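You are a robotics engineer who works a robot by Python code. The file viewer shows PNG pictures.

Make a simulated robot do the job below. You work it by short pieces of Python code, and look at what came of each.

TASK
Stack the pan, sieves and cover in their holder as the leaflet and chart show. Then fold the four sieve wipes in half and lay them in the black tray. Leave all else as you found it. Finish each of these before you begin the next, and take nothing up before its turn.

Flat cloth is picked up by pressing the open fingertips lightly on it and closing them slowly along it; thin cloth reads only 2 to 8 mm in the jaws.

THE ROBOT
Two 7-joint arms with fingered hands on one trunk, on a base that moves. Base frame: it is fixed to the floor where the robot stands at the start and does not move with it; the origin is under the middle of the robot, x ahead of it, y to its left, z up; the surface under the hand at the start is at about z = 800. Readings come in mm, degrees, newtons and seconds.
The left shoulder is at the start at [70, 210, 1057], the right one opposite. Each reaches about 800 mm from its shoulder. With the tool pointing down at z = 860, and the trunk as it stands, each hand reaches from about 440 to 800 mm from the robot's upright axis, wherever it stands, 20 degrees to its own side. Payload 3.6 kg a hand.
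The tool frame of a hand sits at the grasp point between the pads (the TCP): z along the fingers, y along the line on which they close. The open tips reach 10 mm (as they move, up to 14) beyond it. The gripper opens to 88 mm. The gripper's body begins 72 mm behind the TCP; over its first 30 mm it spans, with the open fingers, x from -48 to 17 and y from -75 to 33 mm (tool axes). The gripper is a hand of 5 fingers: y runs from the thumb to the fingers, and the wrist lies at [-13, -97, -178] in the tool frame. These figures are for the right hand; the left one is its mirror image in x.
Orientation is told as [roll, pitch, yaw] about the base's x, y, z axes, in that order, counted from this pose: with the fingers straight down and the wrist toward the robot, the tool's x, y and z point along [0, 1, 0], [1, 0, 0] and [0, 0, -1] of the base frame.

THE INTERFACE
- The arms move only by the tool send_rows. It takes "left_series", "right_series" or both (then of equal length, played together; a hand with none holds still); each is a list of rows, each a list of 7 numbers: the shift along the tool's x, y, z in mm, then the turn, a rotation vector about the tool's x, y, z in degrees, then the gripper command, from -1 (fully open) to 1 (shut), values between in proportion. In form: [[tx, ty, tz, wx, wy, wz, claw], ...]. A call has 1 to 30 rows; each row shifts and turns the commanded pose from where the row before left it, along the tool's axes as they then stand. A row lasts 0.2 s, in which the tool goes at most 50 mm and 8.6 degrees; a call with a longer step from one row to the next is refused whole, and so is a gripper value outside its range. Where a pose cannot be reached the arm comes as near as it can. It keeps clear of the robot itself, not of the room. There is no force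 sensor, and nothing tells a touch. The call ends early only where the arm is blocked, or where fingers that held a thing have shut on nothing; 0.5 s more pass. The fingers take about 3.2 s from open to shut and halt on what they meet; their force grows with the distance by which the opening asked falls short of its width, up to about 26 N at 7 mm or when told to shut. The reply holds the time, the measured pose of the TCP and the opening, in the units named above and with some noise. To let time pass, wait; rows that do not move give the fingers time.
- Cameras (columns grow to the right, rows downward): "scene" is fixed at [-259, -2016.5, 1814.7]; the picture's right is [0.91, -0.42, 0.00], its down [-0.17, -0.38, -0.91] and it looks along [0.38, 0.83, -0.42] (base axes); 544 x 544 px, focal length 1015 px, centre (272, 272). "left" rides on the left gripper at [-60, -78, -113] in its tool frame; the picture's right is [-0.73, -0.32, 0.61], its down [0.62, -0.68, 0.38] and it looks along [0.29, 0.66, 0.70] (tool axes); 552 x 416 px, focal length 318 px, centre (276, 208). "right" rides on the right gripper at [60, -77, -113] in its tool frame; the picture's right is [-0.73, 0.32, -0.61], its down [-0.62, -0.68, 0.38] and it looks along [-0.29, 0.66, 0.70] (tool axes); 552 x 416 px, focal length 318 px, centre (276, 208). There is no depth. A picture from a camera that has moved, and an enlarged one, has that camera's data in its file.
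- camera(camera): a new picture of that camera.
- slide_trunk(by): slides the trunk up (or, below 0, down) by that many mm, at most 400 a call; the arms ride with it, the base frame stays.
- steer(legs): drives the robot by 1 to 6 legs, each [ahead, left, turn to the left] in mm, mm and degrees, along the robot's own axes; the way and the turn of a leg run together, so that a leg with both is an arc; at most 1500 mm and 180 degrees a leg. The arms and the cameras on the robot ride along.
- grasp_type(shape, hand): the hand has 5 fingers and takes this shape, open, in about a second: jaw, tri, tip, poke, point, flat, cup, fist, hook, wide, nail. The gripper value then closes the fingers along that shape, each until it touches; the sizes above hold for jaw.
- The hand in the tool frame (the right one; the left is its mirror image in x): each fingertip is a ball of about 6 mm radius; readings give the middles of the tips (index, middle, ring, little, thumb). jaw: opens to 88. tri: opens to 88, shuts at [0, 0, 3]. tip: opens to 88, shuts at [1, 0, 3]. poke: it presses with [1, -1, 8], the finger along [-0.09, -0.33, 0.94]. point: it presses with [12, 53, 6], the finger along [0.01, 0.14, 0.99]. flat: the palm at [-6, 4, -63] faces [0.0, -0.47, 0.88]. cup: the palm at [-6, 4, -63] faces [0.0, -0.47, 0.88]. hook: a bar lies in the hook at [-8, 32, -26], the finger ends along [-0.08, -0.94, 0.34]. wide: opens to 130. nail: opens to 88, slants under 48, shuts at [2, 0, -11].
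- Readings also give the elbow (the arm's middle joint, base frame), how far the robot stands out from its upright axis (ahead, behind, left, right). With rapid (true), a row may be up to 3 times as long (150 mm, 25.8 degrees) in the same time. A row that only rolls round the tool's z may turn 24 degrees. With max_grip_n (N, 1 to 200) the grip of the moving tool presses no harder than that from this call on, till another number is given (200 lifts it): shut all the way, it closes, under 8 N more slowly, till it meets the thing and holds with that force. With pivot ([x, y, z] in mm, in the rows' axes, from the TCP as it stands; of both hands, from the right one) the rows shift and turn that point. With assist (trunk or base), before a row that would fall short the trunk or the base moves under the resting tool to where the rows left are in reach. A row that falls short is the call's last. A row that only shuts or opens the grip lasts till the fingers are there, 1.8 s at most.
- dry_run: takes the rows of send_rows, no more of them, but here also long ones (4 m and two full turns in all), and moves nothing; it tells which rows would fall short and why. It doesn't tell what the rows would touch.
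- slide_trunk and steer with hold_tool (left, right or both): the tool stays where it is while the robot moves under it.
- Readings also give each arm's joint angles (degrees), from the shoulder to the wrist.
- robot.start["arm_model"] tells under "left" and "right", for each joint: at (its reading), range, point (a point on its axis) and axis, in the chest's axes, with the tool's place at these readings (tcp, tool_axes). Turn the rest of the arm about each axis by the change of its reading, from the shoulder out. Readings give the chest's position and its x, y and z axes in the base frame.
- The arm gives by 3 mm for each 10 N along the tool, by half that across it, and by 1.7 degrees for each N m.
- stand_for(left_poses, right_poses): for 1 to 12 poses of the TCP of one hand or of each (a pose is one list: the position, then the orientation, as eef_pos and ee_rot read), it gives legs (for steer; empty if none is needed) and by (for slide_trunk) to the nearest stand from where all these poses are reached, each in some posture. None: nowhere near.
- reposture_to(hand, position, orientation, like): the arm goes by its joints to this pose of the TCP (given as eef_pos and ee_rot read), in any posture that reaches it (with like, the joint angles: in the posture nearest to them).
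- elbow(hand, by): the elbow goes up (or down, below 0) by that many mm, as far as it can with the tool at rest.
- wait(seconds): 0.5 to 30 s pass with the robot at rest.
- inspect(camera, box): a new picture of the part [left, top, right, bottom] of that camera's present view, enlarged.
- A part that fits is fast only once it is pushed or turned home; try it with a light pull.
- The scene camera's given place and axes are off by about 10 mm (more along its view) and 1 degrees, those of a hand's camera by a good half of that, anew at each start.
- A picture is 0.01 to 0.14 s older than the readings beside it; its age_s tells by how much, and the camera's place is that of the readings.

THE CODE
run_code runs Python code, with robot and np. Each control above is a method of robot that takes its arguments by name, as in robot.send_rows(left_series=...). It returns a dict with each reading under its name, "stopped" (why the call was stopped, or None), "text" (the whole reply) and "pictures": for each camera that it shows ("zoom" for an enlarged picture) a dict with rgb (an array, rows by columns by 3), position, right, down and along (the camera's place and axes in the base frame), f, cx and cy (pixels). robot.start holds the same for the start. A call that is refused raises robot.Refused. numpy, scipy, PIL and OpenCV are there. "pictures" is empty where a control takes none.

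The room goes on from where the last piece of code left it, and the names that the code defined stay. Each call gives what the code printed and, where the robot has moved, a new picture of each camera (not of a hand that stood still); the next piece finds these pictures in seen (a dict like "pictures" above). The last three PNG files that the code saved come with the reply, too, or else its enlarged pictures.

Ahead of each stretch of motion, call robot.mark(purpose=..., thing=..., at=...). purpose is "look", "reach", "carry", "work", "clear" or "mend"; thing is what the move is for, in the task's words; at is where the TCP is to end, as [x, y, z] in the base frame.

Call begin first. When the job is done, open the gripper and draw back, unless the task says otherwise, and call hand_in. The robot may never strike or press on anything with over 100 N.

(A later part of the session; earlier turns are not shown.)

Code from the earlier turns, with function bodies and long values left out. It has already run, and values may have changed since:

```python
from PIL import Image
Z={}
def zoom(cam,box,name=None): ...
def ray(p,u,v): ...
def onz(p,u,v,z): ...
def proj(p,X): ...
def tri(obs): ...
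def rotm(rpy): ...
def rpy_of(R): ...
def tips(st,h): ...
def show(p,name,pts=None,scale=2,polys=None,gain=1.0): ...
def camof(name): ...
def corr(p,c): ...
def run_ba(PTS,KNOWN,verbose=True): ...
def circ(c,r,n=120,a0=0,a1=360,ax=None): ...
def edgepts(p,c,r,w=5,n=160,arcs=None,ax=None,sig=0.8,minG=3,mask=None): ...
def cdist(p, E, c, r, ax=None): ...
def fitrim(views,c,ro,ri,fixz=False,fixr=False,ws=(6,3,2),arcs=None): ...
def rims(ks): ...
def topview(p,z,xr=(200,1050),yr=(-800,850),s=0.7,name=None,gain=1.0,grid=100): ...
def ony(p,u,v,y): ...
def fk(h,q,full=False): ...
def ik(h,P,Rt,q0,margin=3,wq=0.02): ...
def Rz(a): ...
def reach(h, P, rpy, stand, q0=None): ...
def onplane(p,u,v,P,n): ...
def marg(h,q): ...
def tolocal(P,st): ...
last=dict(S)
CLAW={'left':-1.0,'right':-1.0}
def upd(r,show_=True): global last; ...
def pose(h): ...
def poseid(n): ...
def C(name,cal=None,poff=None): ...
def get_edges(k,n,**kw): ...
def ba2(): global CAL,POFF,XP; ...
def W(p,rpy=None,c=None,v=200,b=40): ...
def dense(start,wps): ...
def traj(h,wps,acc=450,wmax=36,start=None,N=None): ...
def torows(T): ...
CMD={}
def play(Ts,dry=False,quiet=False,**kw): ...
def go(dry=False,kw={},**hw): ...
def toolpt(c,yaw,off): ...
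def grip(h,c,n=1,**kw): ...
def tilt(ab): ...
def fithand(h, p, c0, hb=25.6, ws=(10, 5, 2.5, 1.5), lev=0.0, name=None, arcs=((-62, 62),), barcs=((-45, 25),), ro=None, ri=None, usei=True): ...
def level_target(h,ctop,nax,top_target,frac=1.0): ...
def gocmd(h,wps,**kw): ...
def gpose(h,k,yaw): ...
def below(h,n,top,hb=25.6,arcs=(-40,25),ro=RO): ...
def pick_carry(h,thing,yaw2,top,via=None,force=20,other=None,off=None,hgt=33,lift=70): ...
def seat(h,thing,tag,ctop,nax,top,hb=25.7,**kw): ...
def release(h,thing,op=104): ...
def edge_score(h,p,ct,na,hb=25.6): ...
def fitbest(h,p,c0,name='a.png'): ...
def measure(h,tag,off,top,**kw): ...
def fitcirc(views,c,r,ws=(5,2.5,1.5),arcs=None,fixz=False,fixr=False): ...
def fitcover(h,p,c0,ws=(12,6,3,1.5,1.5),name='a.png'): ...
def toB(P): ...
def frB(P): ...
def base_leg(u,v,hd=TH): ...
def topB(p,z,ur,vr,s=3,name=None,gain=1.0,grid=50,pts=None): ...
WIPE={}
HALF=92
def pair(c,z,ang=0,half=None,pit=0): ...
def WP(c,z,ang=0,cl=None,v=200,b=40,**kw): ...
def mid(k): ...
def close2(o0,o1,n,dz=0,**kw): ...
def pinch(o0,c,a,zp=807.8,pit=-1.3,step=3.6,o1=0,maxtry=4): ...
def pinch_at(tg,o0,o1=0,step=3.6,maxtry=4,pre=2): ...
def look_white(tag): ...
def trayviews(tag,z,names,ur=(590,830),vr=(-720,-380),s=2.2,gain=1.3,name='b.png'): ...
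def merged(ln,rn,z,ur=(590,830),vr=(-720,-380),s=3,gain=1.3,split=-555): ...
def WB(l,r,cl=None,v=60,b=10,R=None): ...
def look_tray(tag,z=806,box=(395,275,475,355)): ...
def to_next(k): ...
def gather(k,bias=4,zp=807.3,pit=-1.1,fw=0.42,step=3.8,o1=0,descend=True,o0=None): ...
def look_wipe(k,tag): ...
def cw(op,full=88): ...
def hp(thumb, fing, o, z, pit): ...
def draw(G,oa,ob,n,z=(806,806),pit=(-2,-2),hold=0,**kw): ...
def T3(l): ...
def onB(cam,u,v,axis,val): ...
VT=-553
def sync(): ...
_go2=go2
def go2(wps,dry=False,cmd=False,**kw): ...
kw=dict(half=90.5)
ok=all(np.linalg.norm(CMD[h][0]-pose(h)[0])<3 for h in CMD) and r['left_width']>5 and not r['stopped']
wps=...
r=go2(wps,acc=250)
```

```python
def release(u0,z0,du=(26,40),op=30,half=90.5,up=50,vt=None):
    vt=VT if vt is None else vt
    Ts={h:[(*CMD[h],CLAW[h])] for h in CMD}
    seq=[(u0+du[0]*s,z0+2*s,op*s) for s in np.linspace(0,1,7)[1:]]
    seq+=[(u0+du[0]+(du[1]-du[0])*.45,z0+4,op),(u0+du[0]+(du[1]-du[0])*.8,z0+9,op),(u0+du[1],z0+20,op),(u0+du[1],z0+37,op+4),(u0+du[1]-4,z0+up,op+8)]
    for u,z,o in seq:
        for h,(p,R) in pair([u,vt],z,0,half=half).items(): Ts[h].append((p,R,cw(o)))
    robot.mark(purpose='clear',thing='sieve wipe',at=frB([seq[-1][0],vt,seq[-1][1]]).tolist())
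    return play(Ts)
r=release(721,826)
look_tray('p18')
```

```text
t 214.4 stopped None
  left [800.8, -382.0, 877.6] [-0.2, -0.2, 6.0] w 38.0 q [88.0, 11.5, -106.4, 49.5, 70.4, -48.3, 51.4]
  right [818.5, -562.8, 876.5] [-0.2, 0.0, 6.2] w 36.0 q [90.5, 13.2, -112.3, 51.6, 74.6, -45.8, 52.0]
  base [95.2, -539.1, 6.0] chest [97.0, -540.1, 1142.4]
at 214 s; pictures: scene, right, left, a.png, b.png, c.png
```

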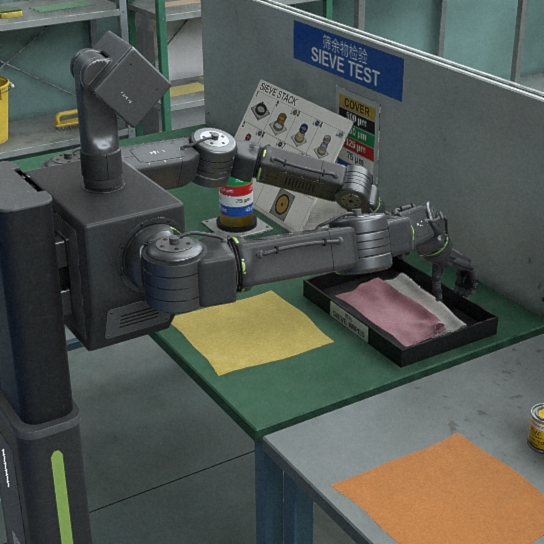

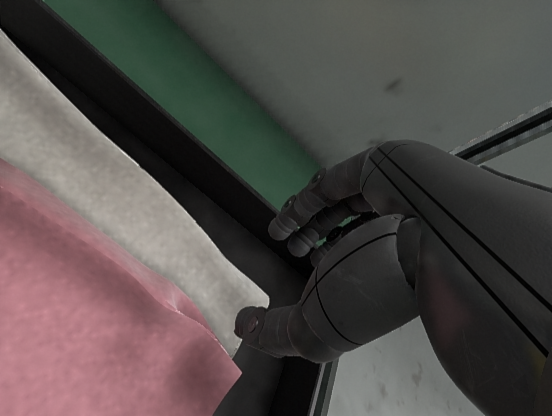

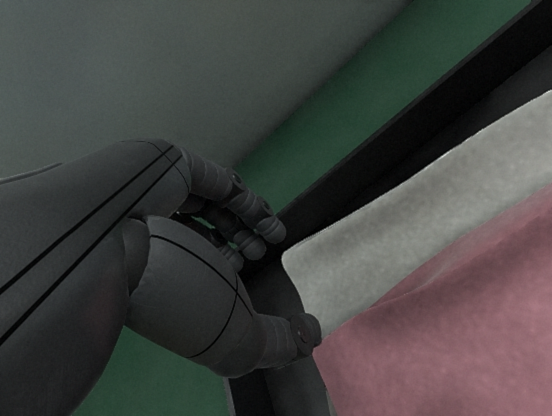

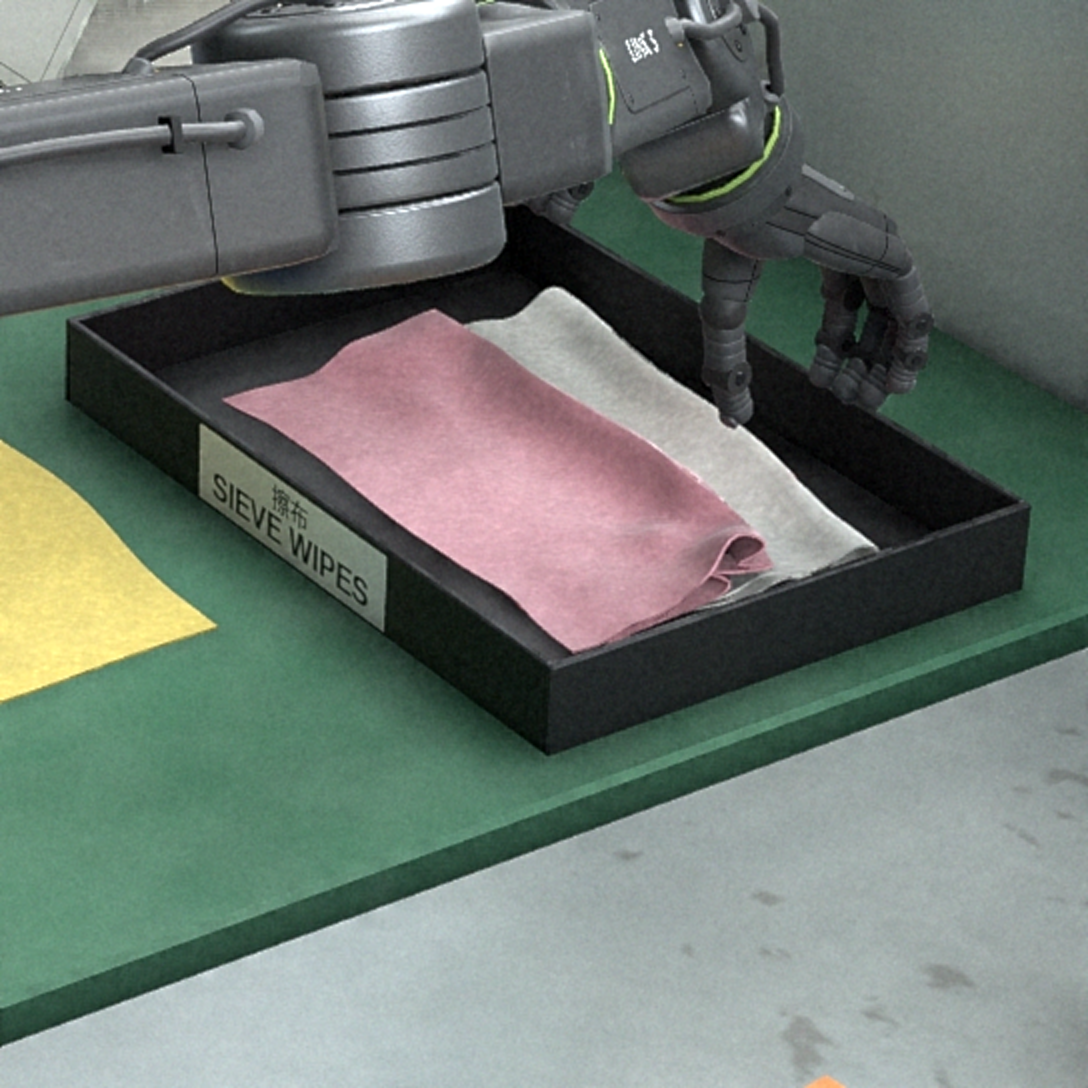

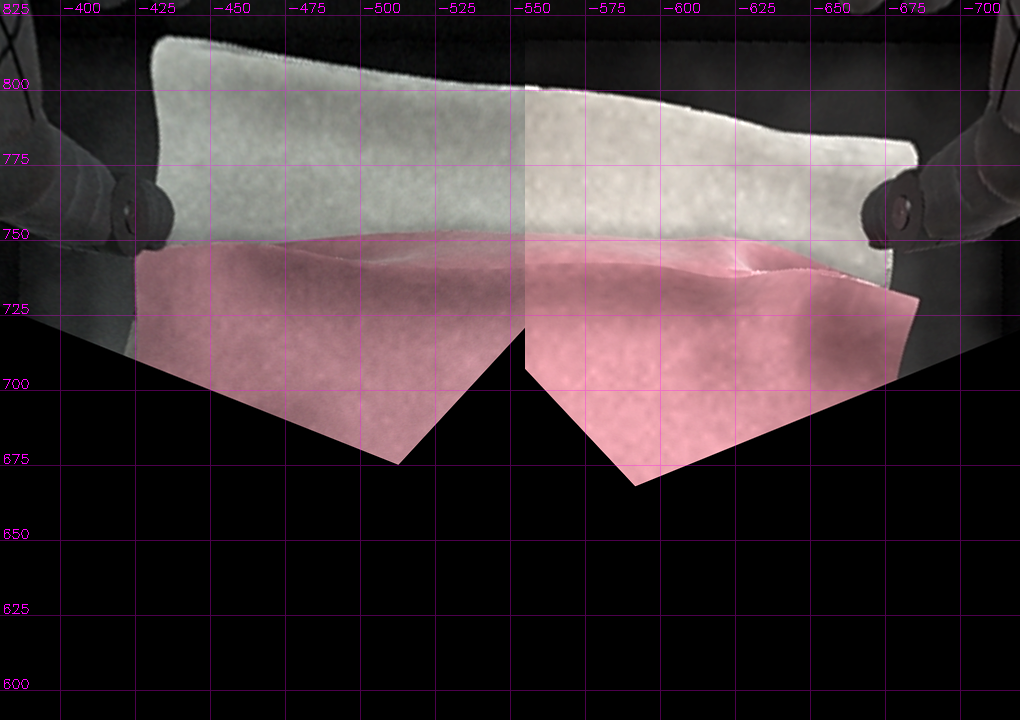

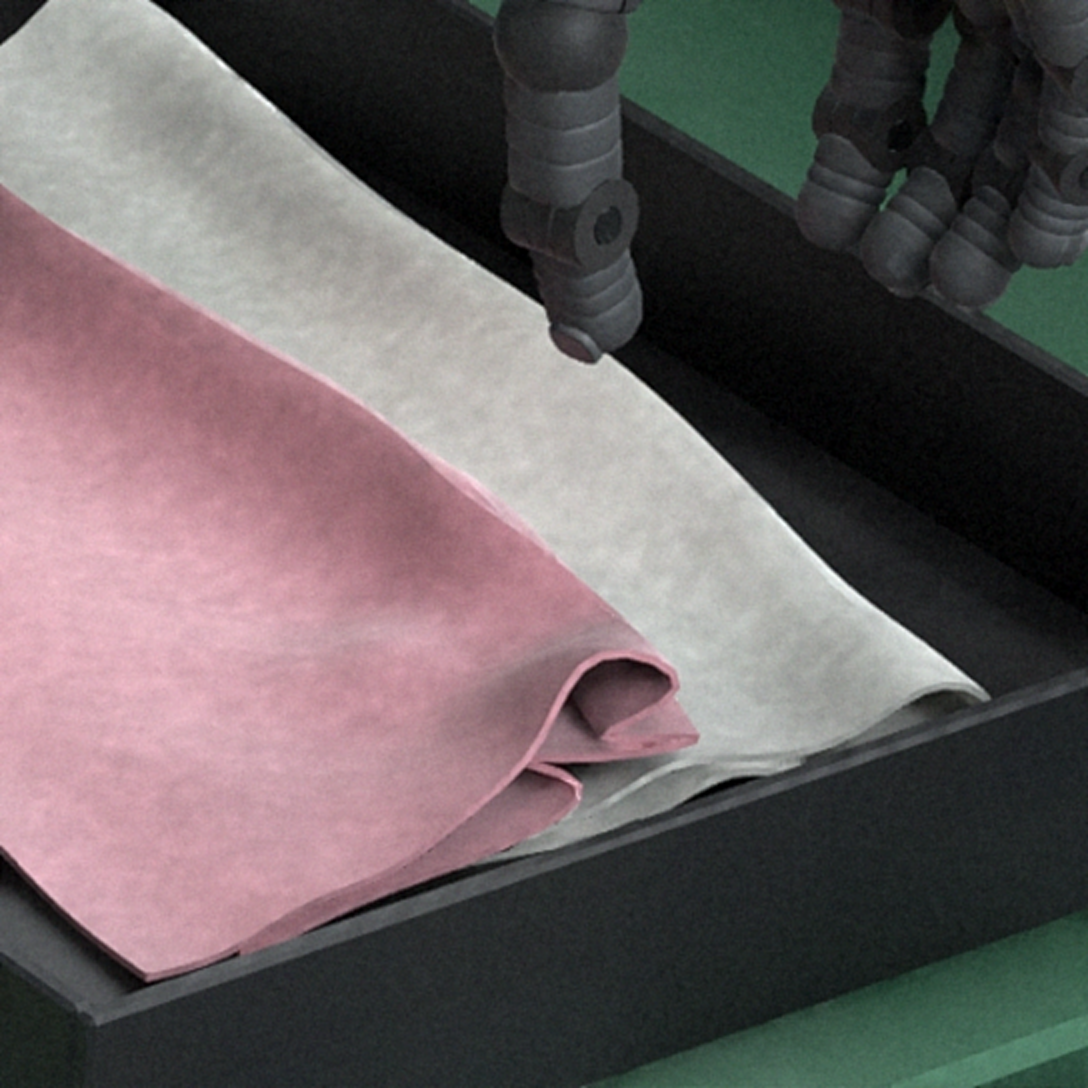

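```python
x,e=tri([(C('sp18b'),676/2,683/2),(C('rp18'),241,374)]);print(toB(x).round(1),e)
v0=toB(x)[1]
for p in [(147,980),(240,953),(530,765),(615,655),(676,683),(605,738),(697,740),(580,790),(480,860)]:
    print(p,onB(C('sp18b'),p[0]/2,p[1]/2,1,v0))
for p in [(224,399),(578,652),(436,310)]: print(toB(onz(C('sp18'),p[0]/2,p[1]/2,807)).round(1))
zoom('scene',[325,270,395,340],'sp18c');show(C('sp18c'),'a.png',gain=1.4)
zoom('right',[130,250,290,410],'rp18c');show(C('rp18c'),'b.png',gain=1.4)
zoom('scene',[395,310,450,365],'sp18d');show(C('sp18d'),'c.png',gain=1.5)
```

```text
[ 723.6 -674.   828. ] [0.3 0.3]
(147, 980) [ 628.4 -674.   808.7]
(240, 953) [ 645.3 -674.   807.8]
(530, 765) [ 697.2 -674.   822.6]
(615, 655) [ 711.8 -674.   836.4]
(676, 683) [ 723.9 -674.   828.1]
(605, 738) [ 711.1 -674.   822.8]
(697, 740) [ 728.9 -674.   817. ]
(580, 790) [ 707.1 -674.   815.4]
(480, 860) [ 689.1 -674.   809.4]
[ 635.6 -425.5  807. ]
[ 632.5 -672.3  807. ]
[ 762.9 -406.8  807. ]
at 214 s; pictures: a.png, b.png, c.png
```

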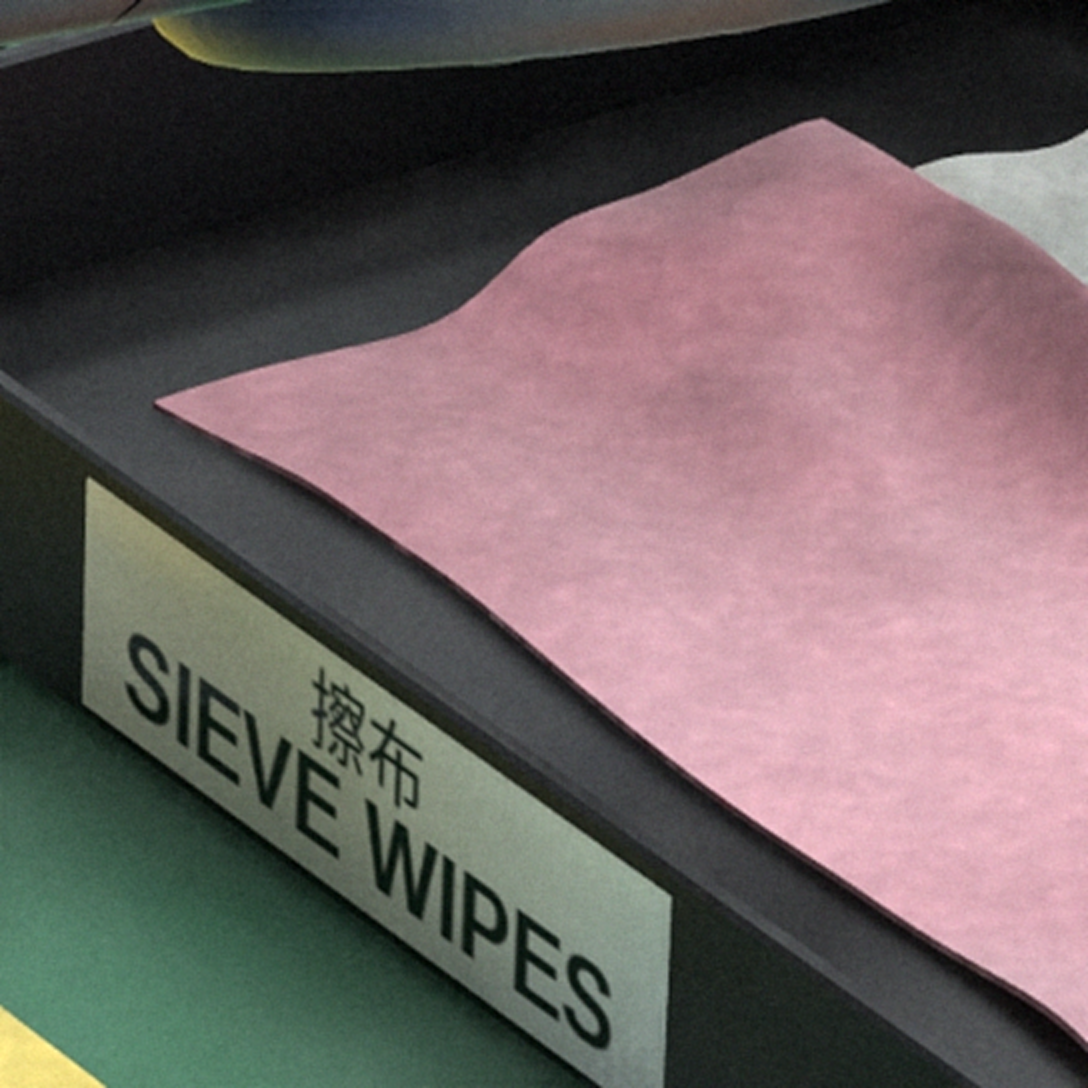

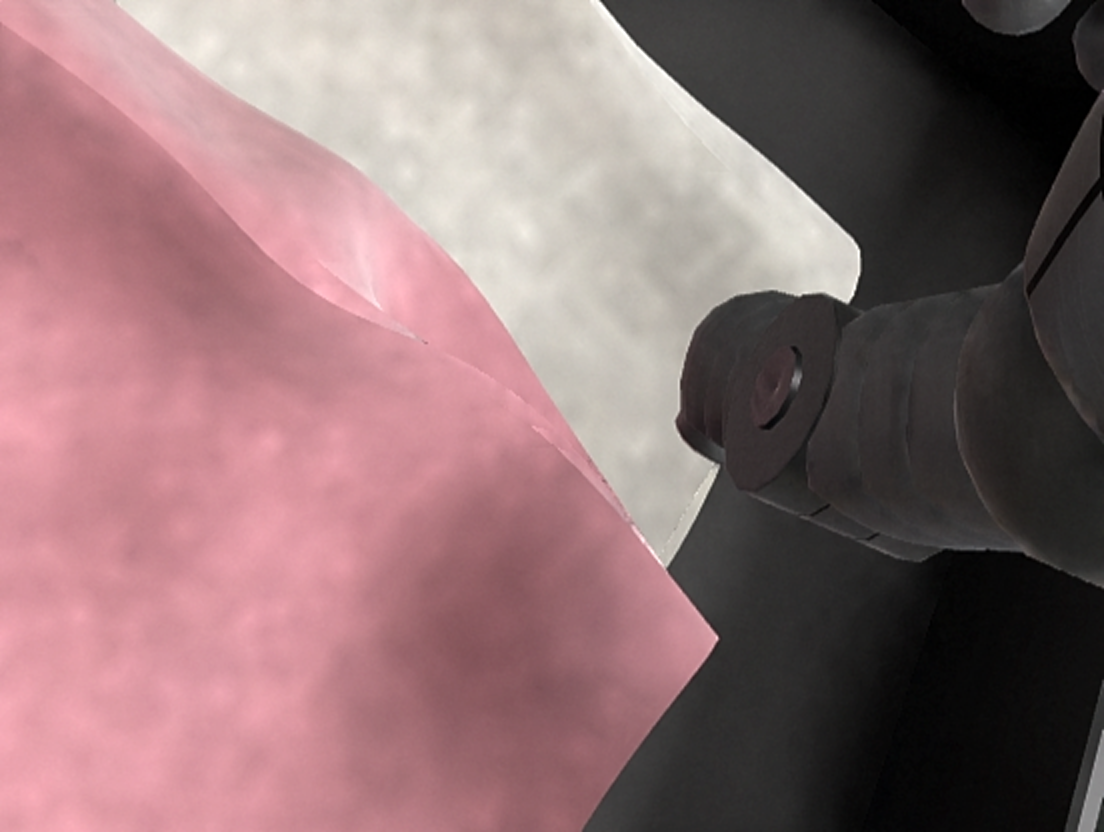

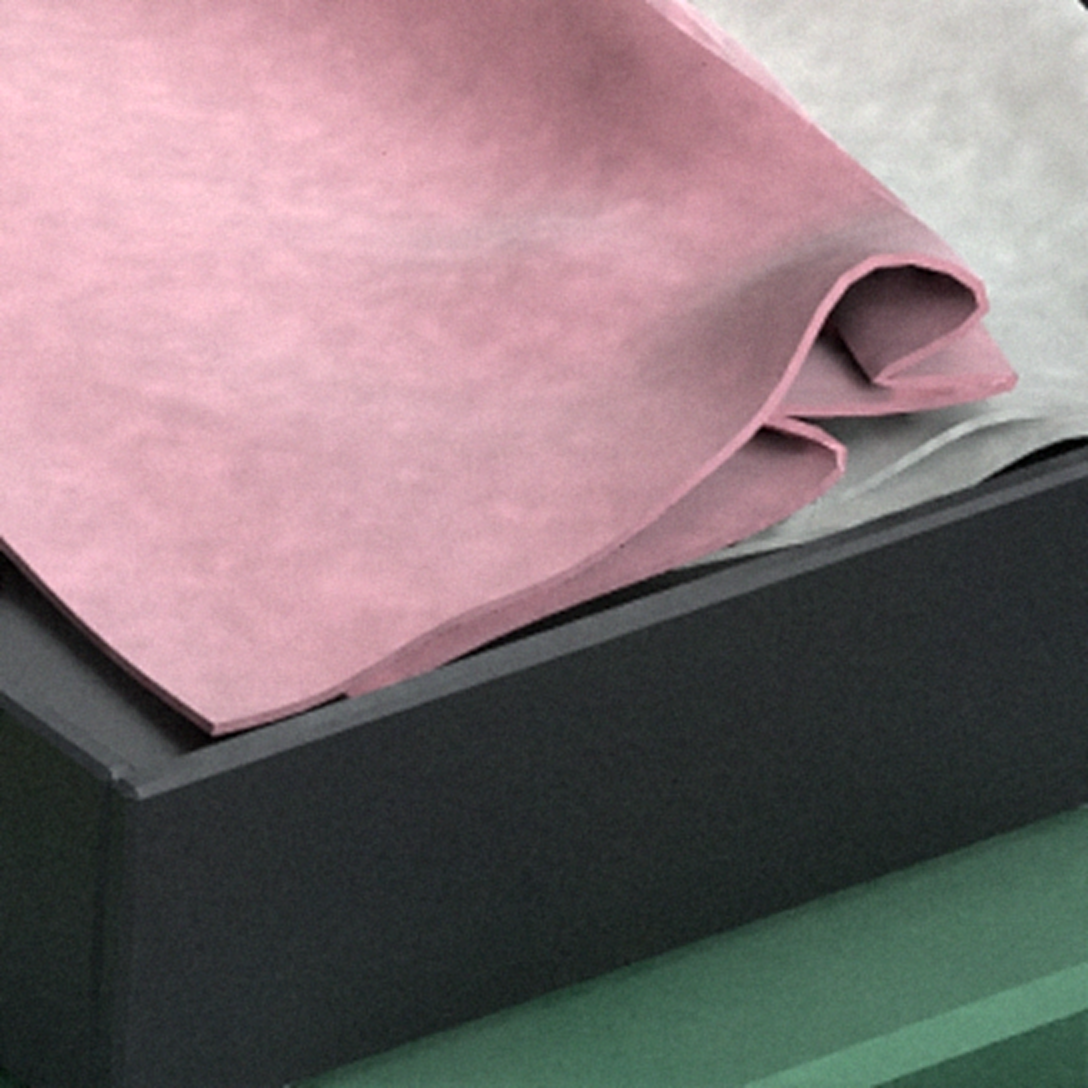

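```python
OP=64
def to_next(k):
    c,a=mid(k);ub,vb=toB([*last['robot x, y, heading'][:2],0])[:2]
    cur=(toB(pose('left')[0])+toB(pose('right')[0]))/2
    wps=[WP([cur[0]-55,cur[1]],912,0,cw(50),160,40),WP([ub+484,vb],900,a,cw(OP),220,pit=-2)]
    robot.mark(purpose='reach',thing=k+' sieve wipe',at=frB([*c,808]).tolist())
    r=go2(wps,dry=True);assert 'every row is in reach' in r['text']
    r=go2(wps,quiet=True)
    r=upd(robot.steer(legs=[base_leg(-70,c[1])]));sync()
    for h in('left','right'): print(h,toB(r[h+'_eef_pos']))
print(HALF,mid('blue'),WIPE['blue'])
to_next('blue')
look_wipe('blue','b1')
```

```text
92 (array([ 412.2, -142.8]), np.float64(0.517121463571084)) {'c': array([ 414.1, -144.3]), 'ang': np.float64(0.517121463571084), 'cs': array([[ 282.2,  -17.2],
       [ 286.8, -265.8],
       [ 537.8, -265.8],
       [ 534.2,  -16.2]])}
dry 9 every row is in reach
left fingertips at the last pose, as now bent (base frame): [[592.0, -400.0, 897.0], [590.0, -385.0, 897.0], [589.0, -372.0, 900.0], [589.0, -359.0, 910.0], [542.0, -399.0, 896.0]]
right fingertips at the last pose, as now bent (base frame): [[611.0, -573.0, 897.0], [613.0, -587.0, 897.0], [614.0, -601.0, 900.0], [617.0, -613.0, 910.0], [562.0, -583.0, 895.0]]
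t 220.2 stopped None
  left [415.5, -9.1, 898.8] [0.3, -2.0, 6.1] w 62.2 q [99.7, 37.0, -114.5, 123.3, 44.8, -72.1, 99.4]
  right [436.0, -191.9, 898.7] [-0.1, -2.0, 6.2] w 65.4 q [105.0, 34.9, -120.5, 123.1, 45.9, -68.0, 102.5]
  base [-58.6, -148.3, 6.0] chest [-55.6, -151.0, 1142.5]
left [412.4 -51.8 898.8]
right [ 414.  -235.7  898.7]
at 220 s; pictures: scene, right, left, a.png, b.png
```

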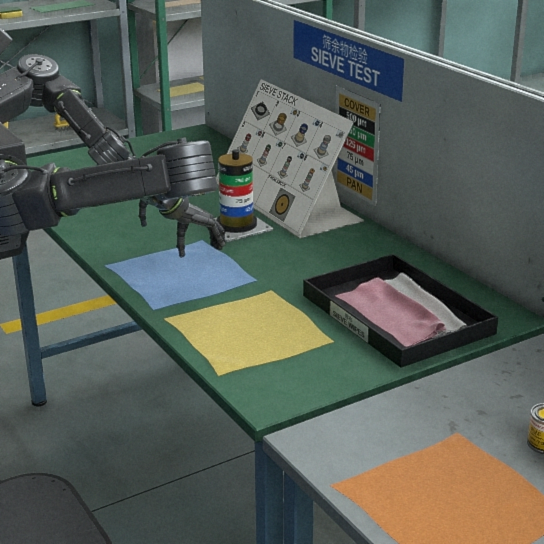

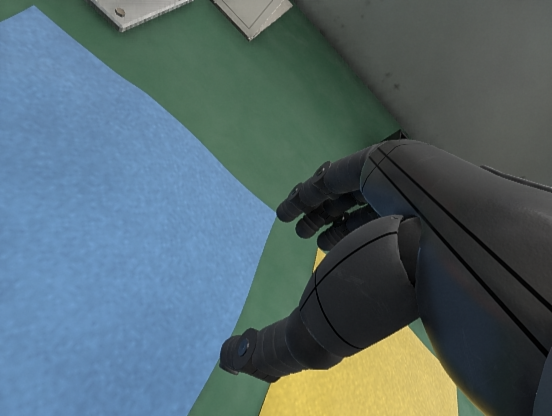

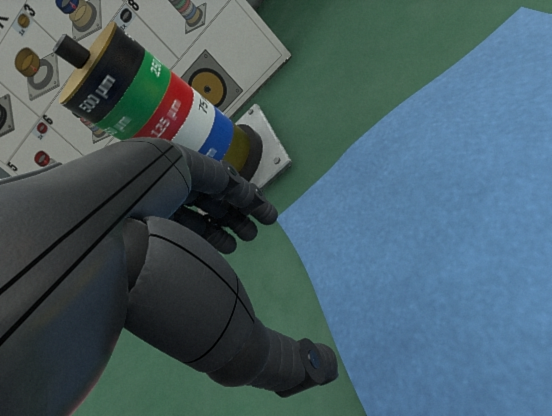

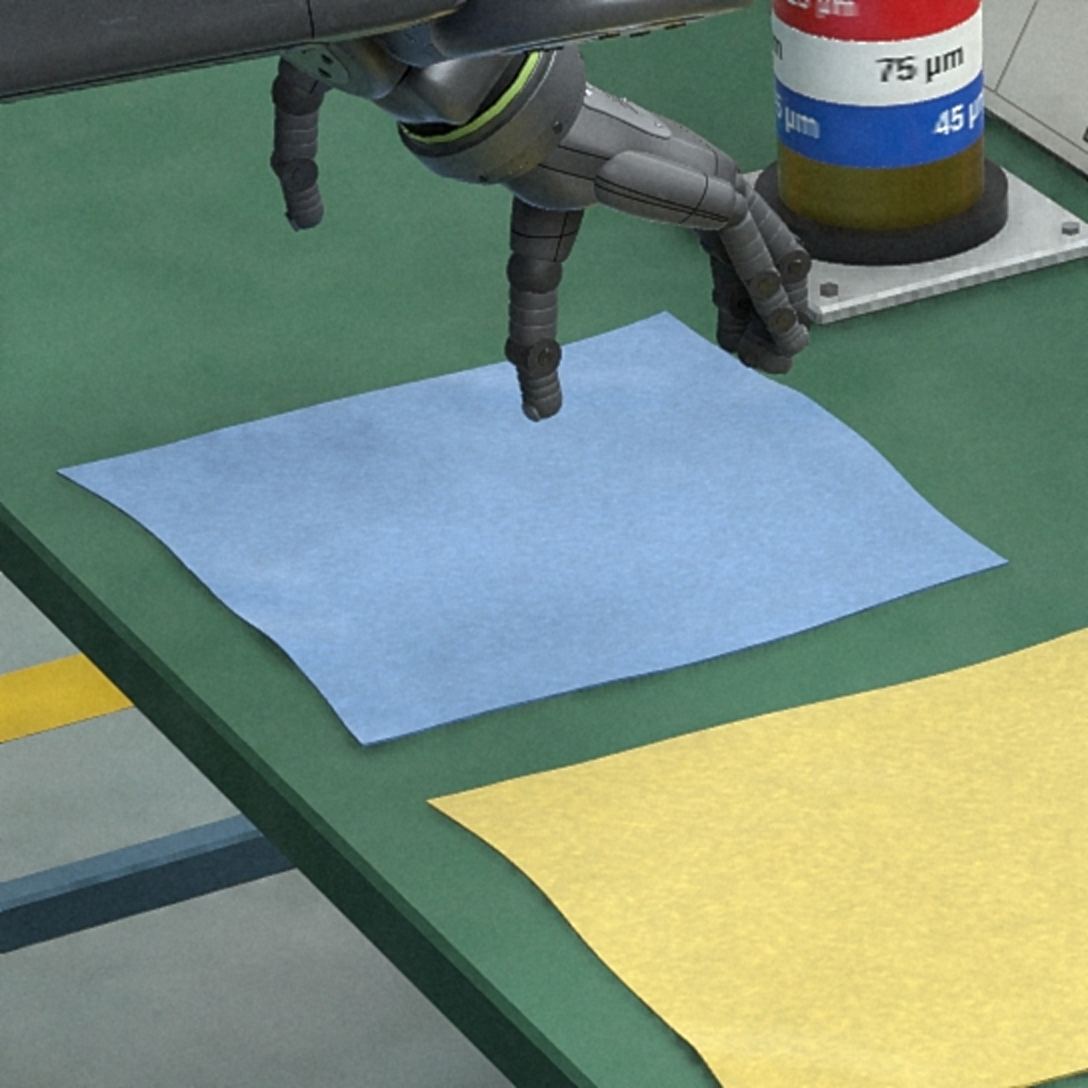

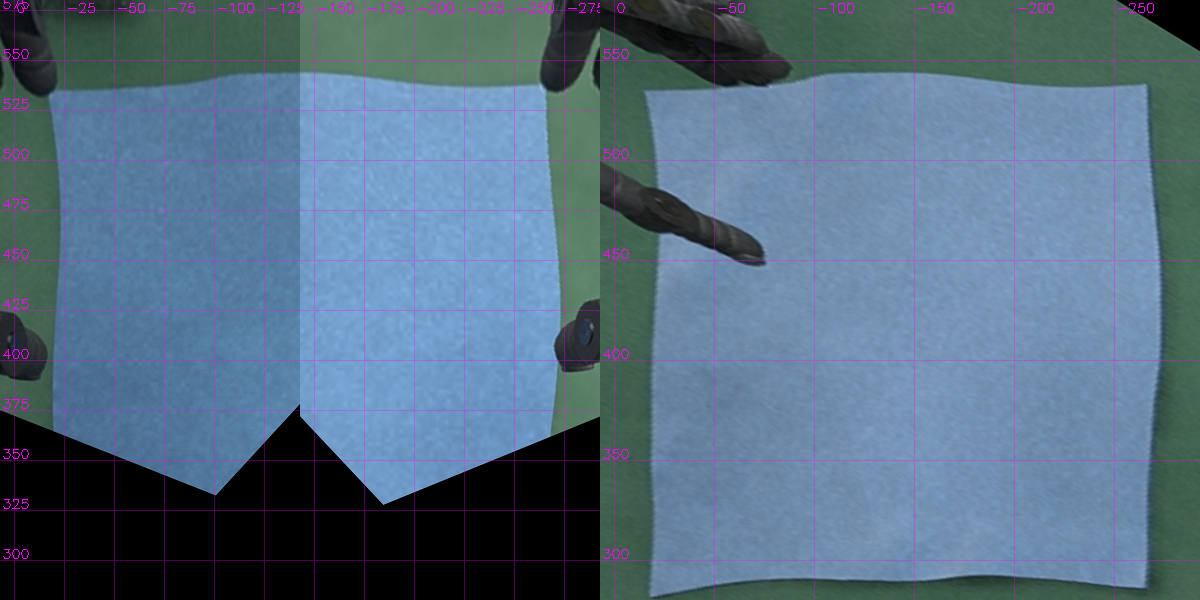

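```python
def pinch_down(k,G,o,z=806.3):
    wps=[{h:W(*hp(*G[h],o,zz,-2),cw(o),v,b) for h in G} for zz,v,b in((822,130,6),(z,35,0))]
    r=go2(wps,dry=True);assert 'every row is in reach' in r['text']
    return go2(wps,max_grip_n=14)
G={'left':([374.5,-54.5],[450.5,-54.5]),'right':([375.5,-238.5],[451.5,-238.5])}
robot.mark(purpose='reach',thing='blue sieve wipe',at=frB([413,-146.5,808]).tolist())
r=pinch_down('blue',G,64)
robot.mark(purpose='work',thing='blue sieve wipe',at=frB([445,-146.5,808]).tolist())
O2={'left':64,'right':64};O3={'left':24,'right':24}
r=draw(G,O2,O3,9,z=(806.3,806.5),max_grip_n=14)
look_wipe('blue','b2')
```

```text
dry 7 every row is in reach
left fingertips at the last pose, as now bent (base frame): [[453.0, -11.0, 805.0], [452.0, 4.0, 805.0], [450.0, 17.0, 808.0], [449.0, 29.0, 819.0], [377.0, -14.0, 803.0]]
right fingertips at the last pose, as now bent (base frame): [[473.0, -184.0, 804.0], [474.0, -199.0, 805.0], [475.0, -213.0, 808.0], [476.0, -225.0, 819.0], [397.0, -197.0, 802.0]]
t 222.4 stopped None
  left [415.5, -10.8, 809.8] [-0.1, -1.7, 6.1] w 61.8 q [88.3, 33.2, -119.2, 115.8, 32.0, -67.8, 104.9]
  right [434.9, -192.8, 810.3] [-0.1, -1.6, 5.8] w 64.8 q [93.0, 31.8, -124.7, 116.1, 33.0, -65.1, 108.4]
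  base [-58.6, -148.3, 6.0] chest [-57.7, -149.2, 1142.8]
t 224.9 stopped None
left 19.2 [431.5 -53.4 808.2] [-0.2, -2.2, 6.1] [[-5.7, 11.4, 2.0], [8.7, 14.1, 2.2], [23.3, 12.1, 0.3], [35.5, 13.6, -10.0], [-2.5, -4.7, -1.2]] [443.  445.6 426.8]
right 34.2 [ 430.9 -235.9  810.2] [-0.1, -1.4, 5.9] [[4.5, 15.5, 2.9], [-8.4, 18.0, 2.7], [-22.9, 15.9, -0.1], [-35.8, 17.6, -9.7], [-0.6, -32.7, 2.1]] [446.5 449.  398.3]
at 226 s; pictures: scene, right, left, a.png, b.png
```

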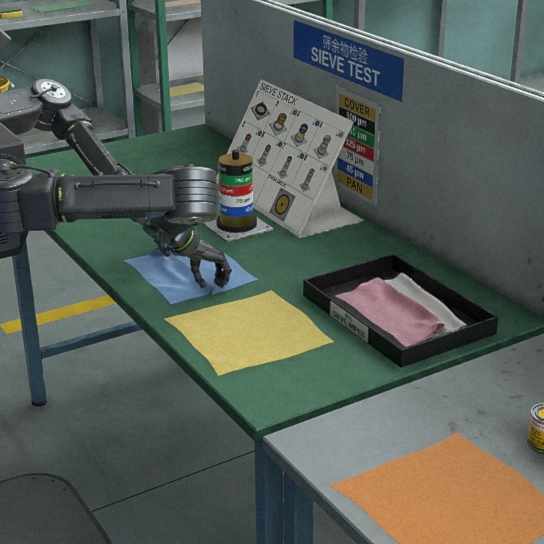

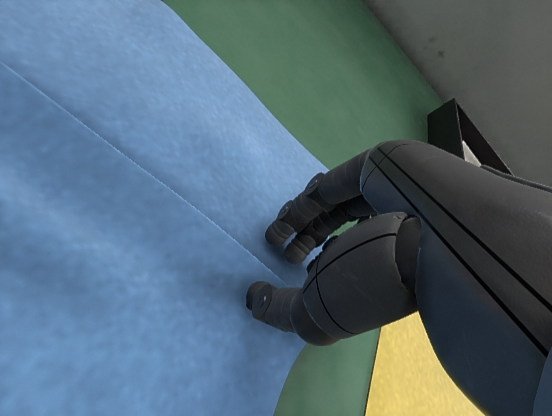

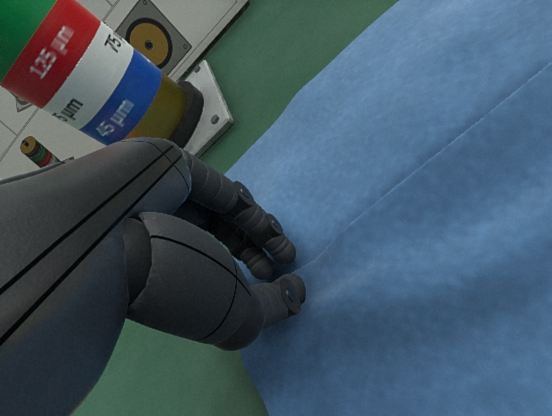

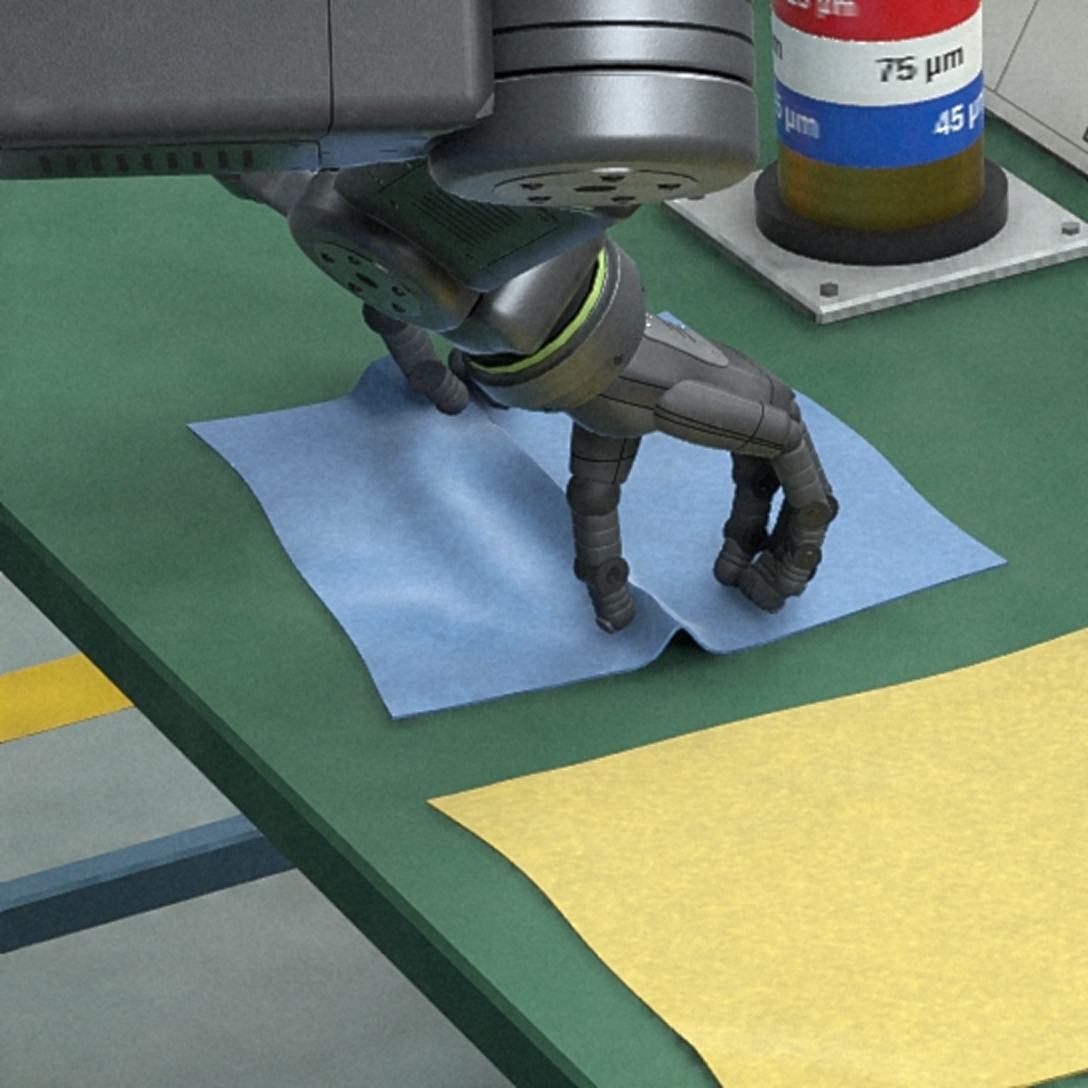

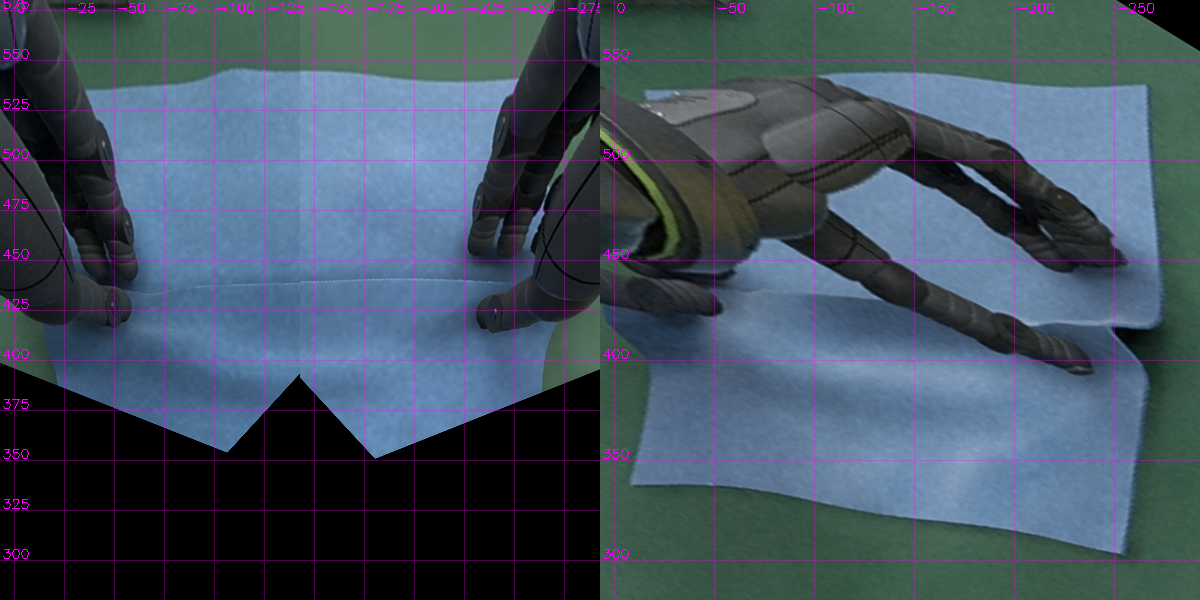

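```python
look_wipe('blue','b3')
zoom('left',[210,190,350,330],'lz1');zoom('right',[202,190,342,330],'rz1')
print(Z['lz1']['rgb'].shape)
Image.fromarray(np.clip(np.hstack([Z['lz1']['rgb'],Z['rz1']['rgb']])*1.7,0,255).astype(np.uint8)).save('c.png')
```

```text
(416, 552, 3)
at 226 s; pictures: a.png, b.png, c.png
```

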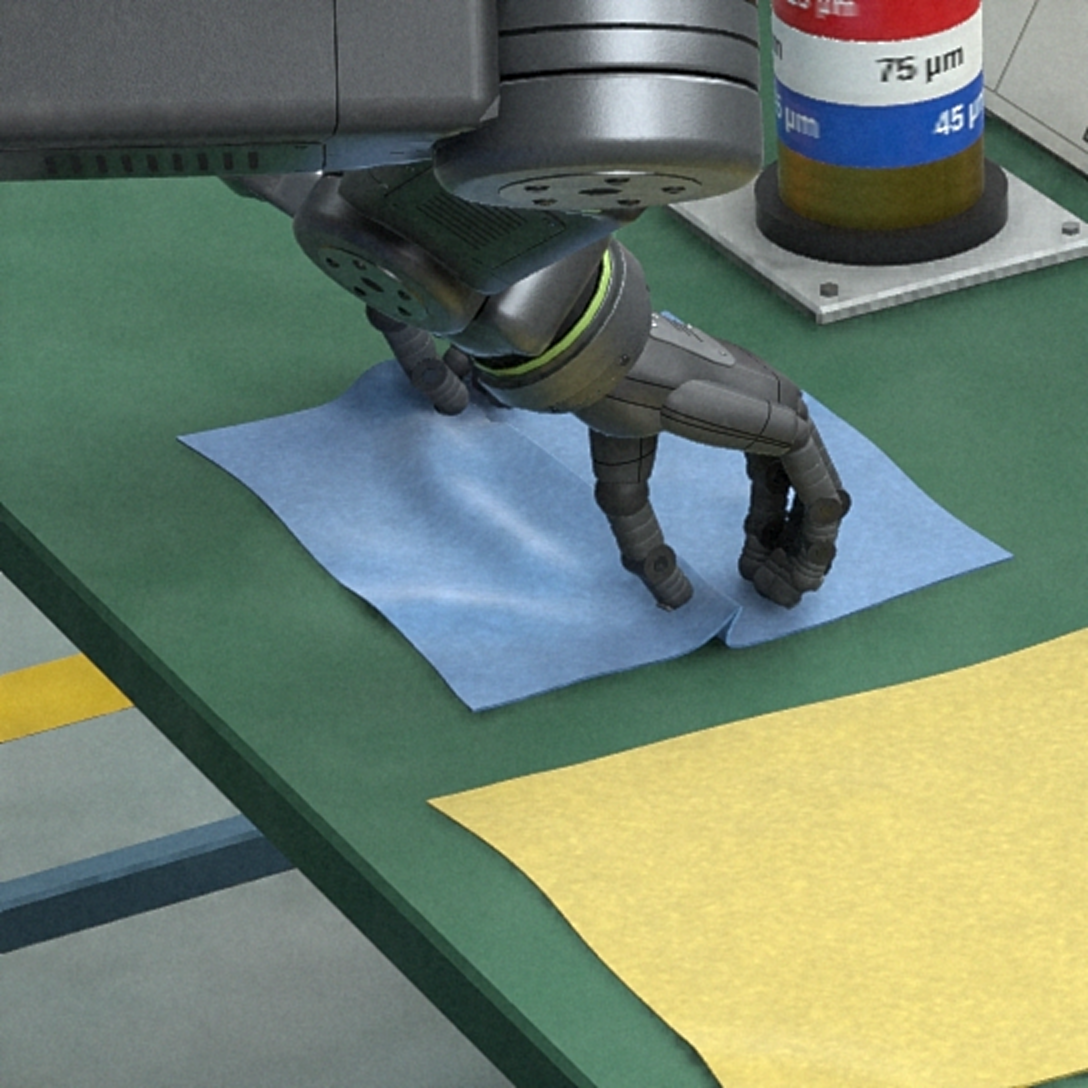

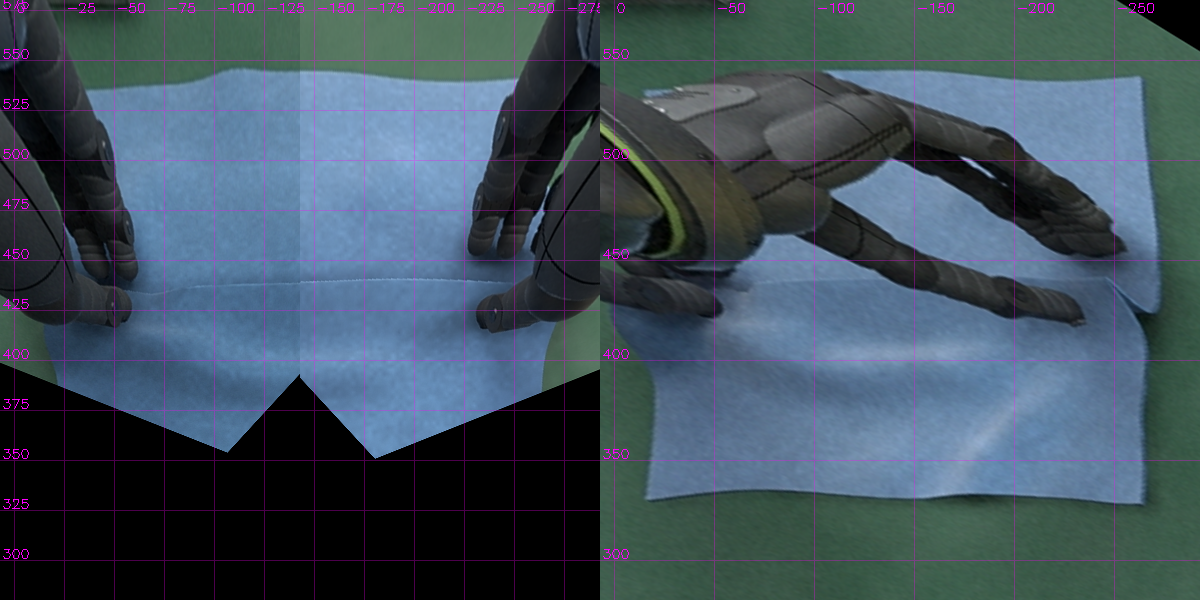

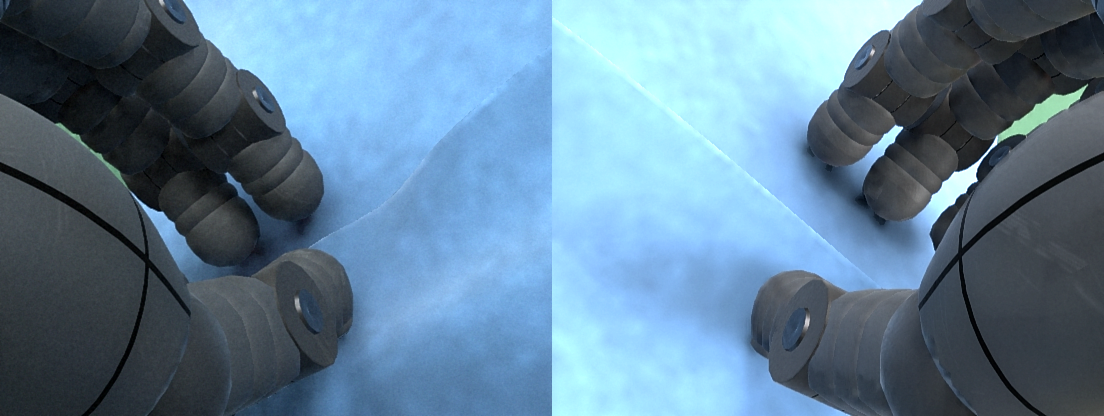

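```python
zoom('scene',[188,258,238,308],'sz1');show(C('sz1'),'a.png',gain=1.4)
zoom('scene',[145,230,195,280],'sz2');show(C('sz2'),'b.png',gain=1.4)
zoom('right',[202,190,342,330],'rz1');show(C('rz1'),'c.png',gain=1.2)
```

```text
at 226 s; pictures: a.png, b.png, c.png
```

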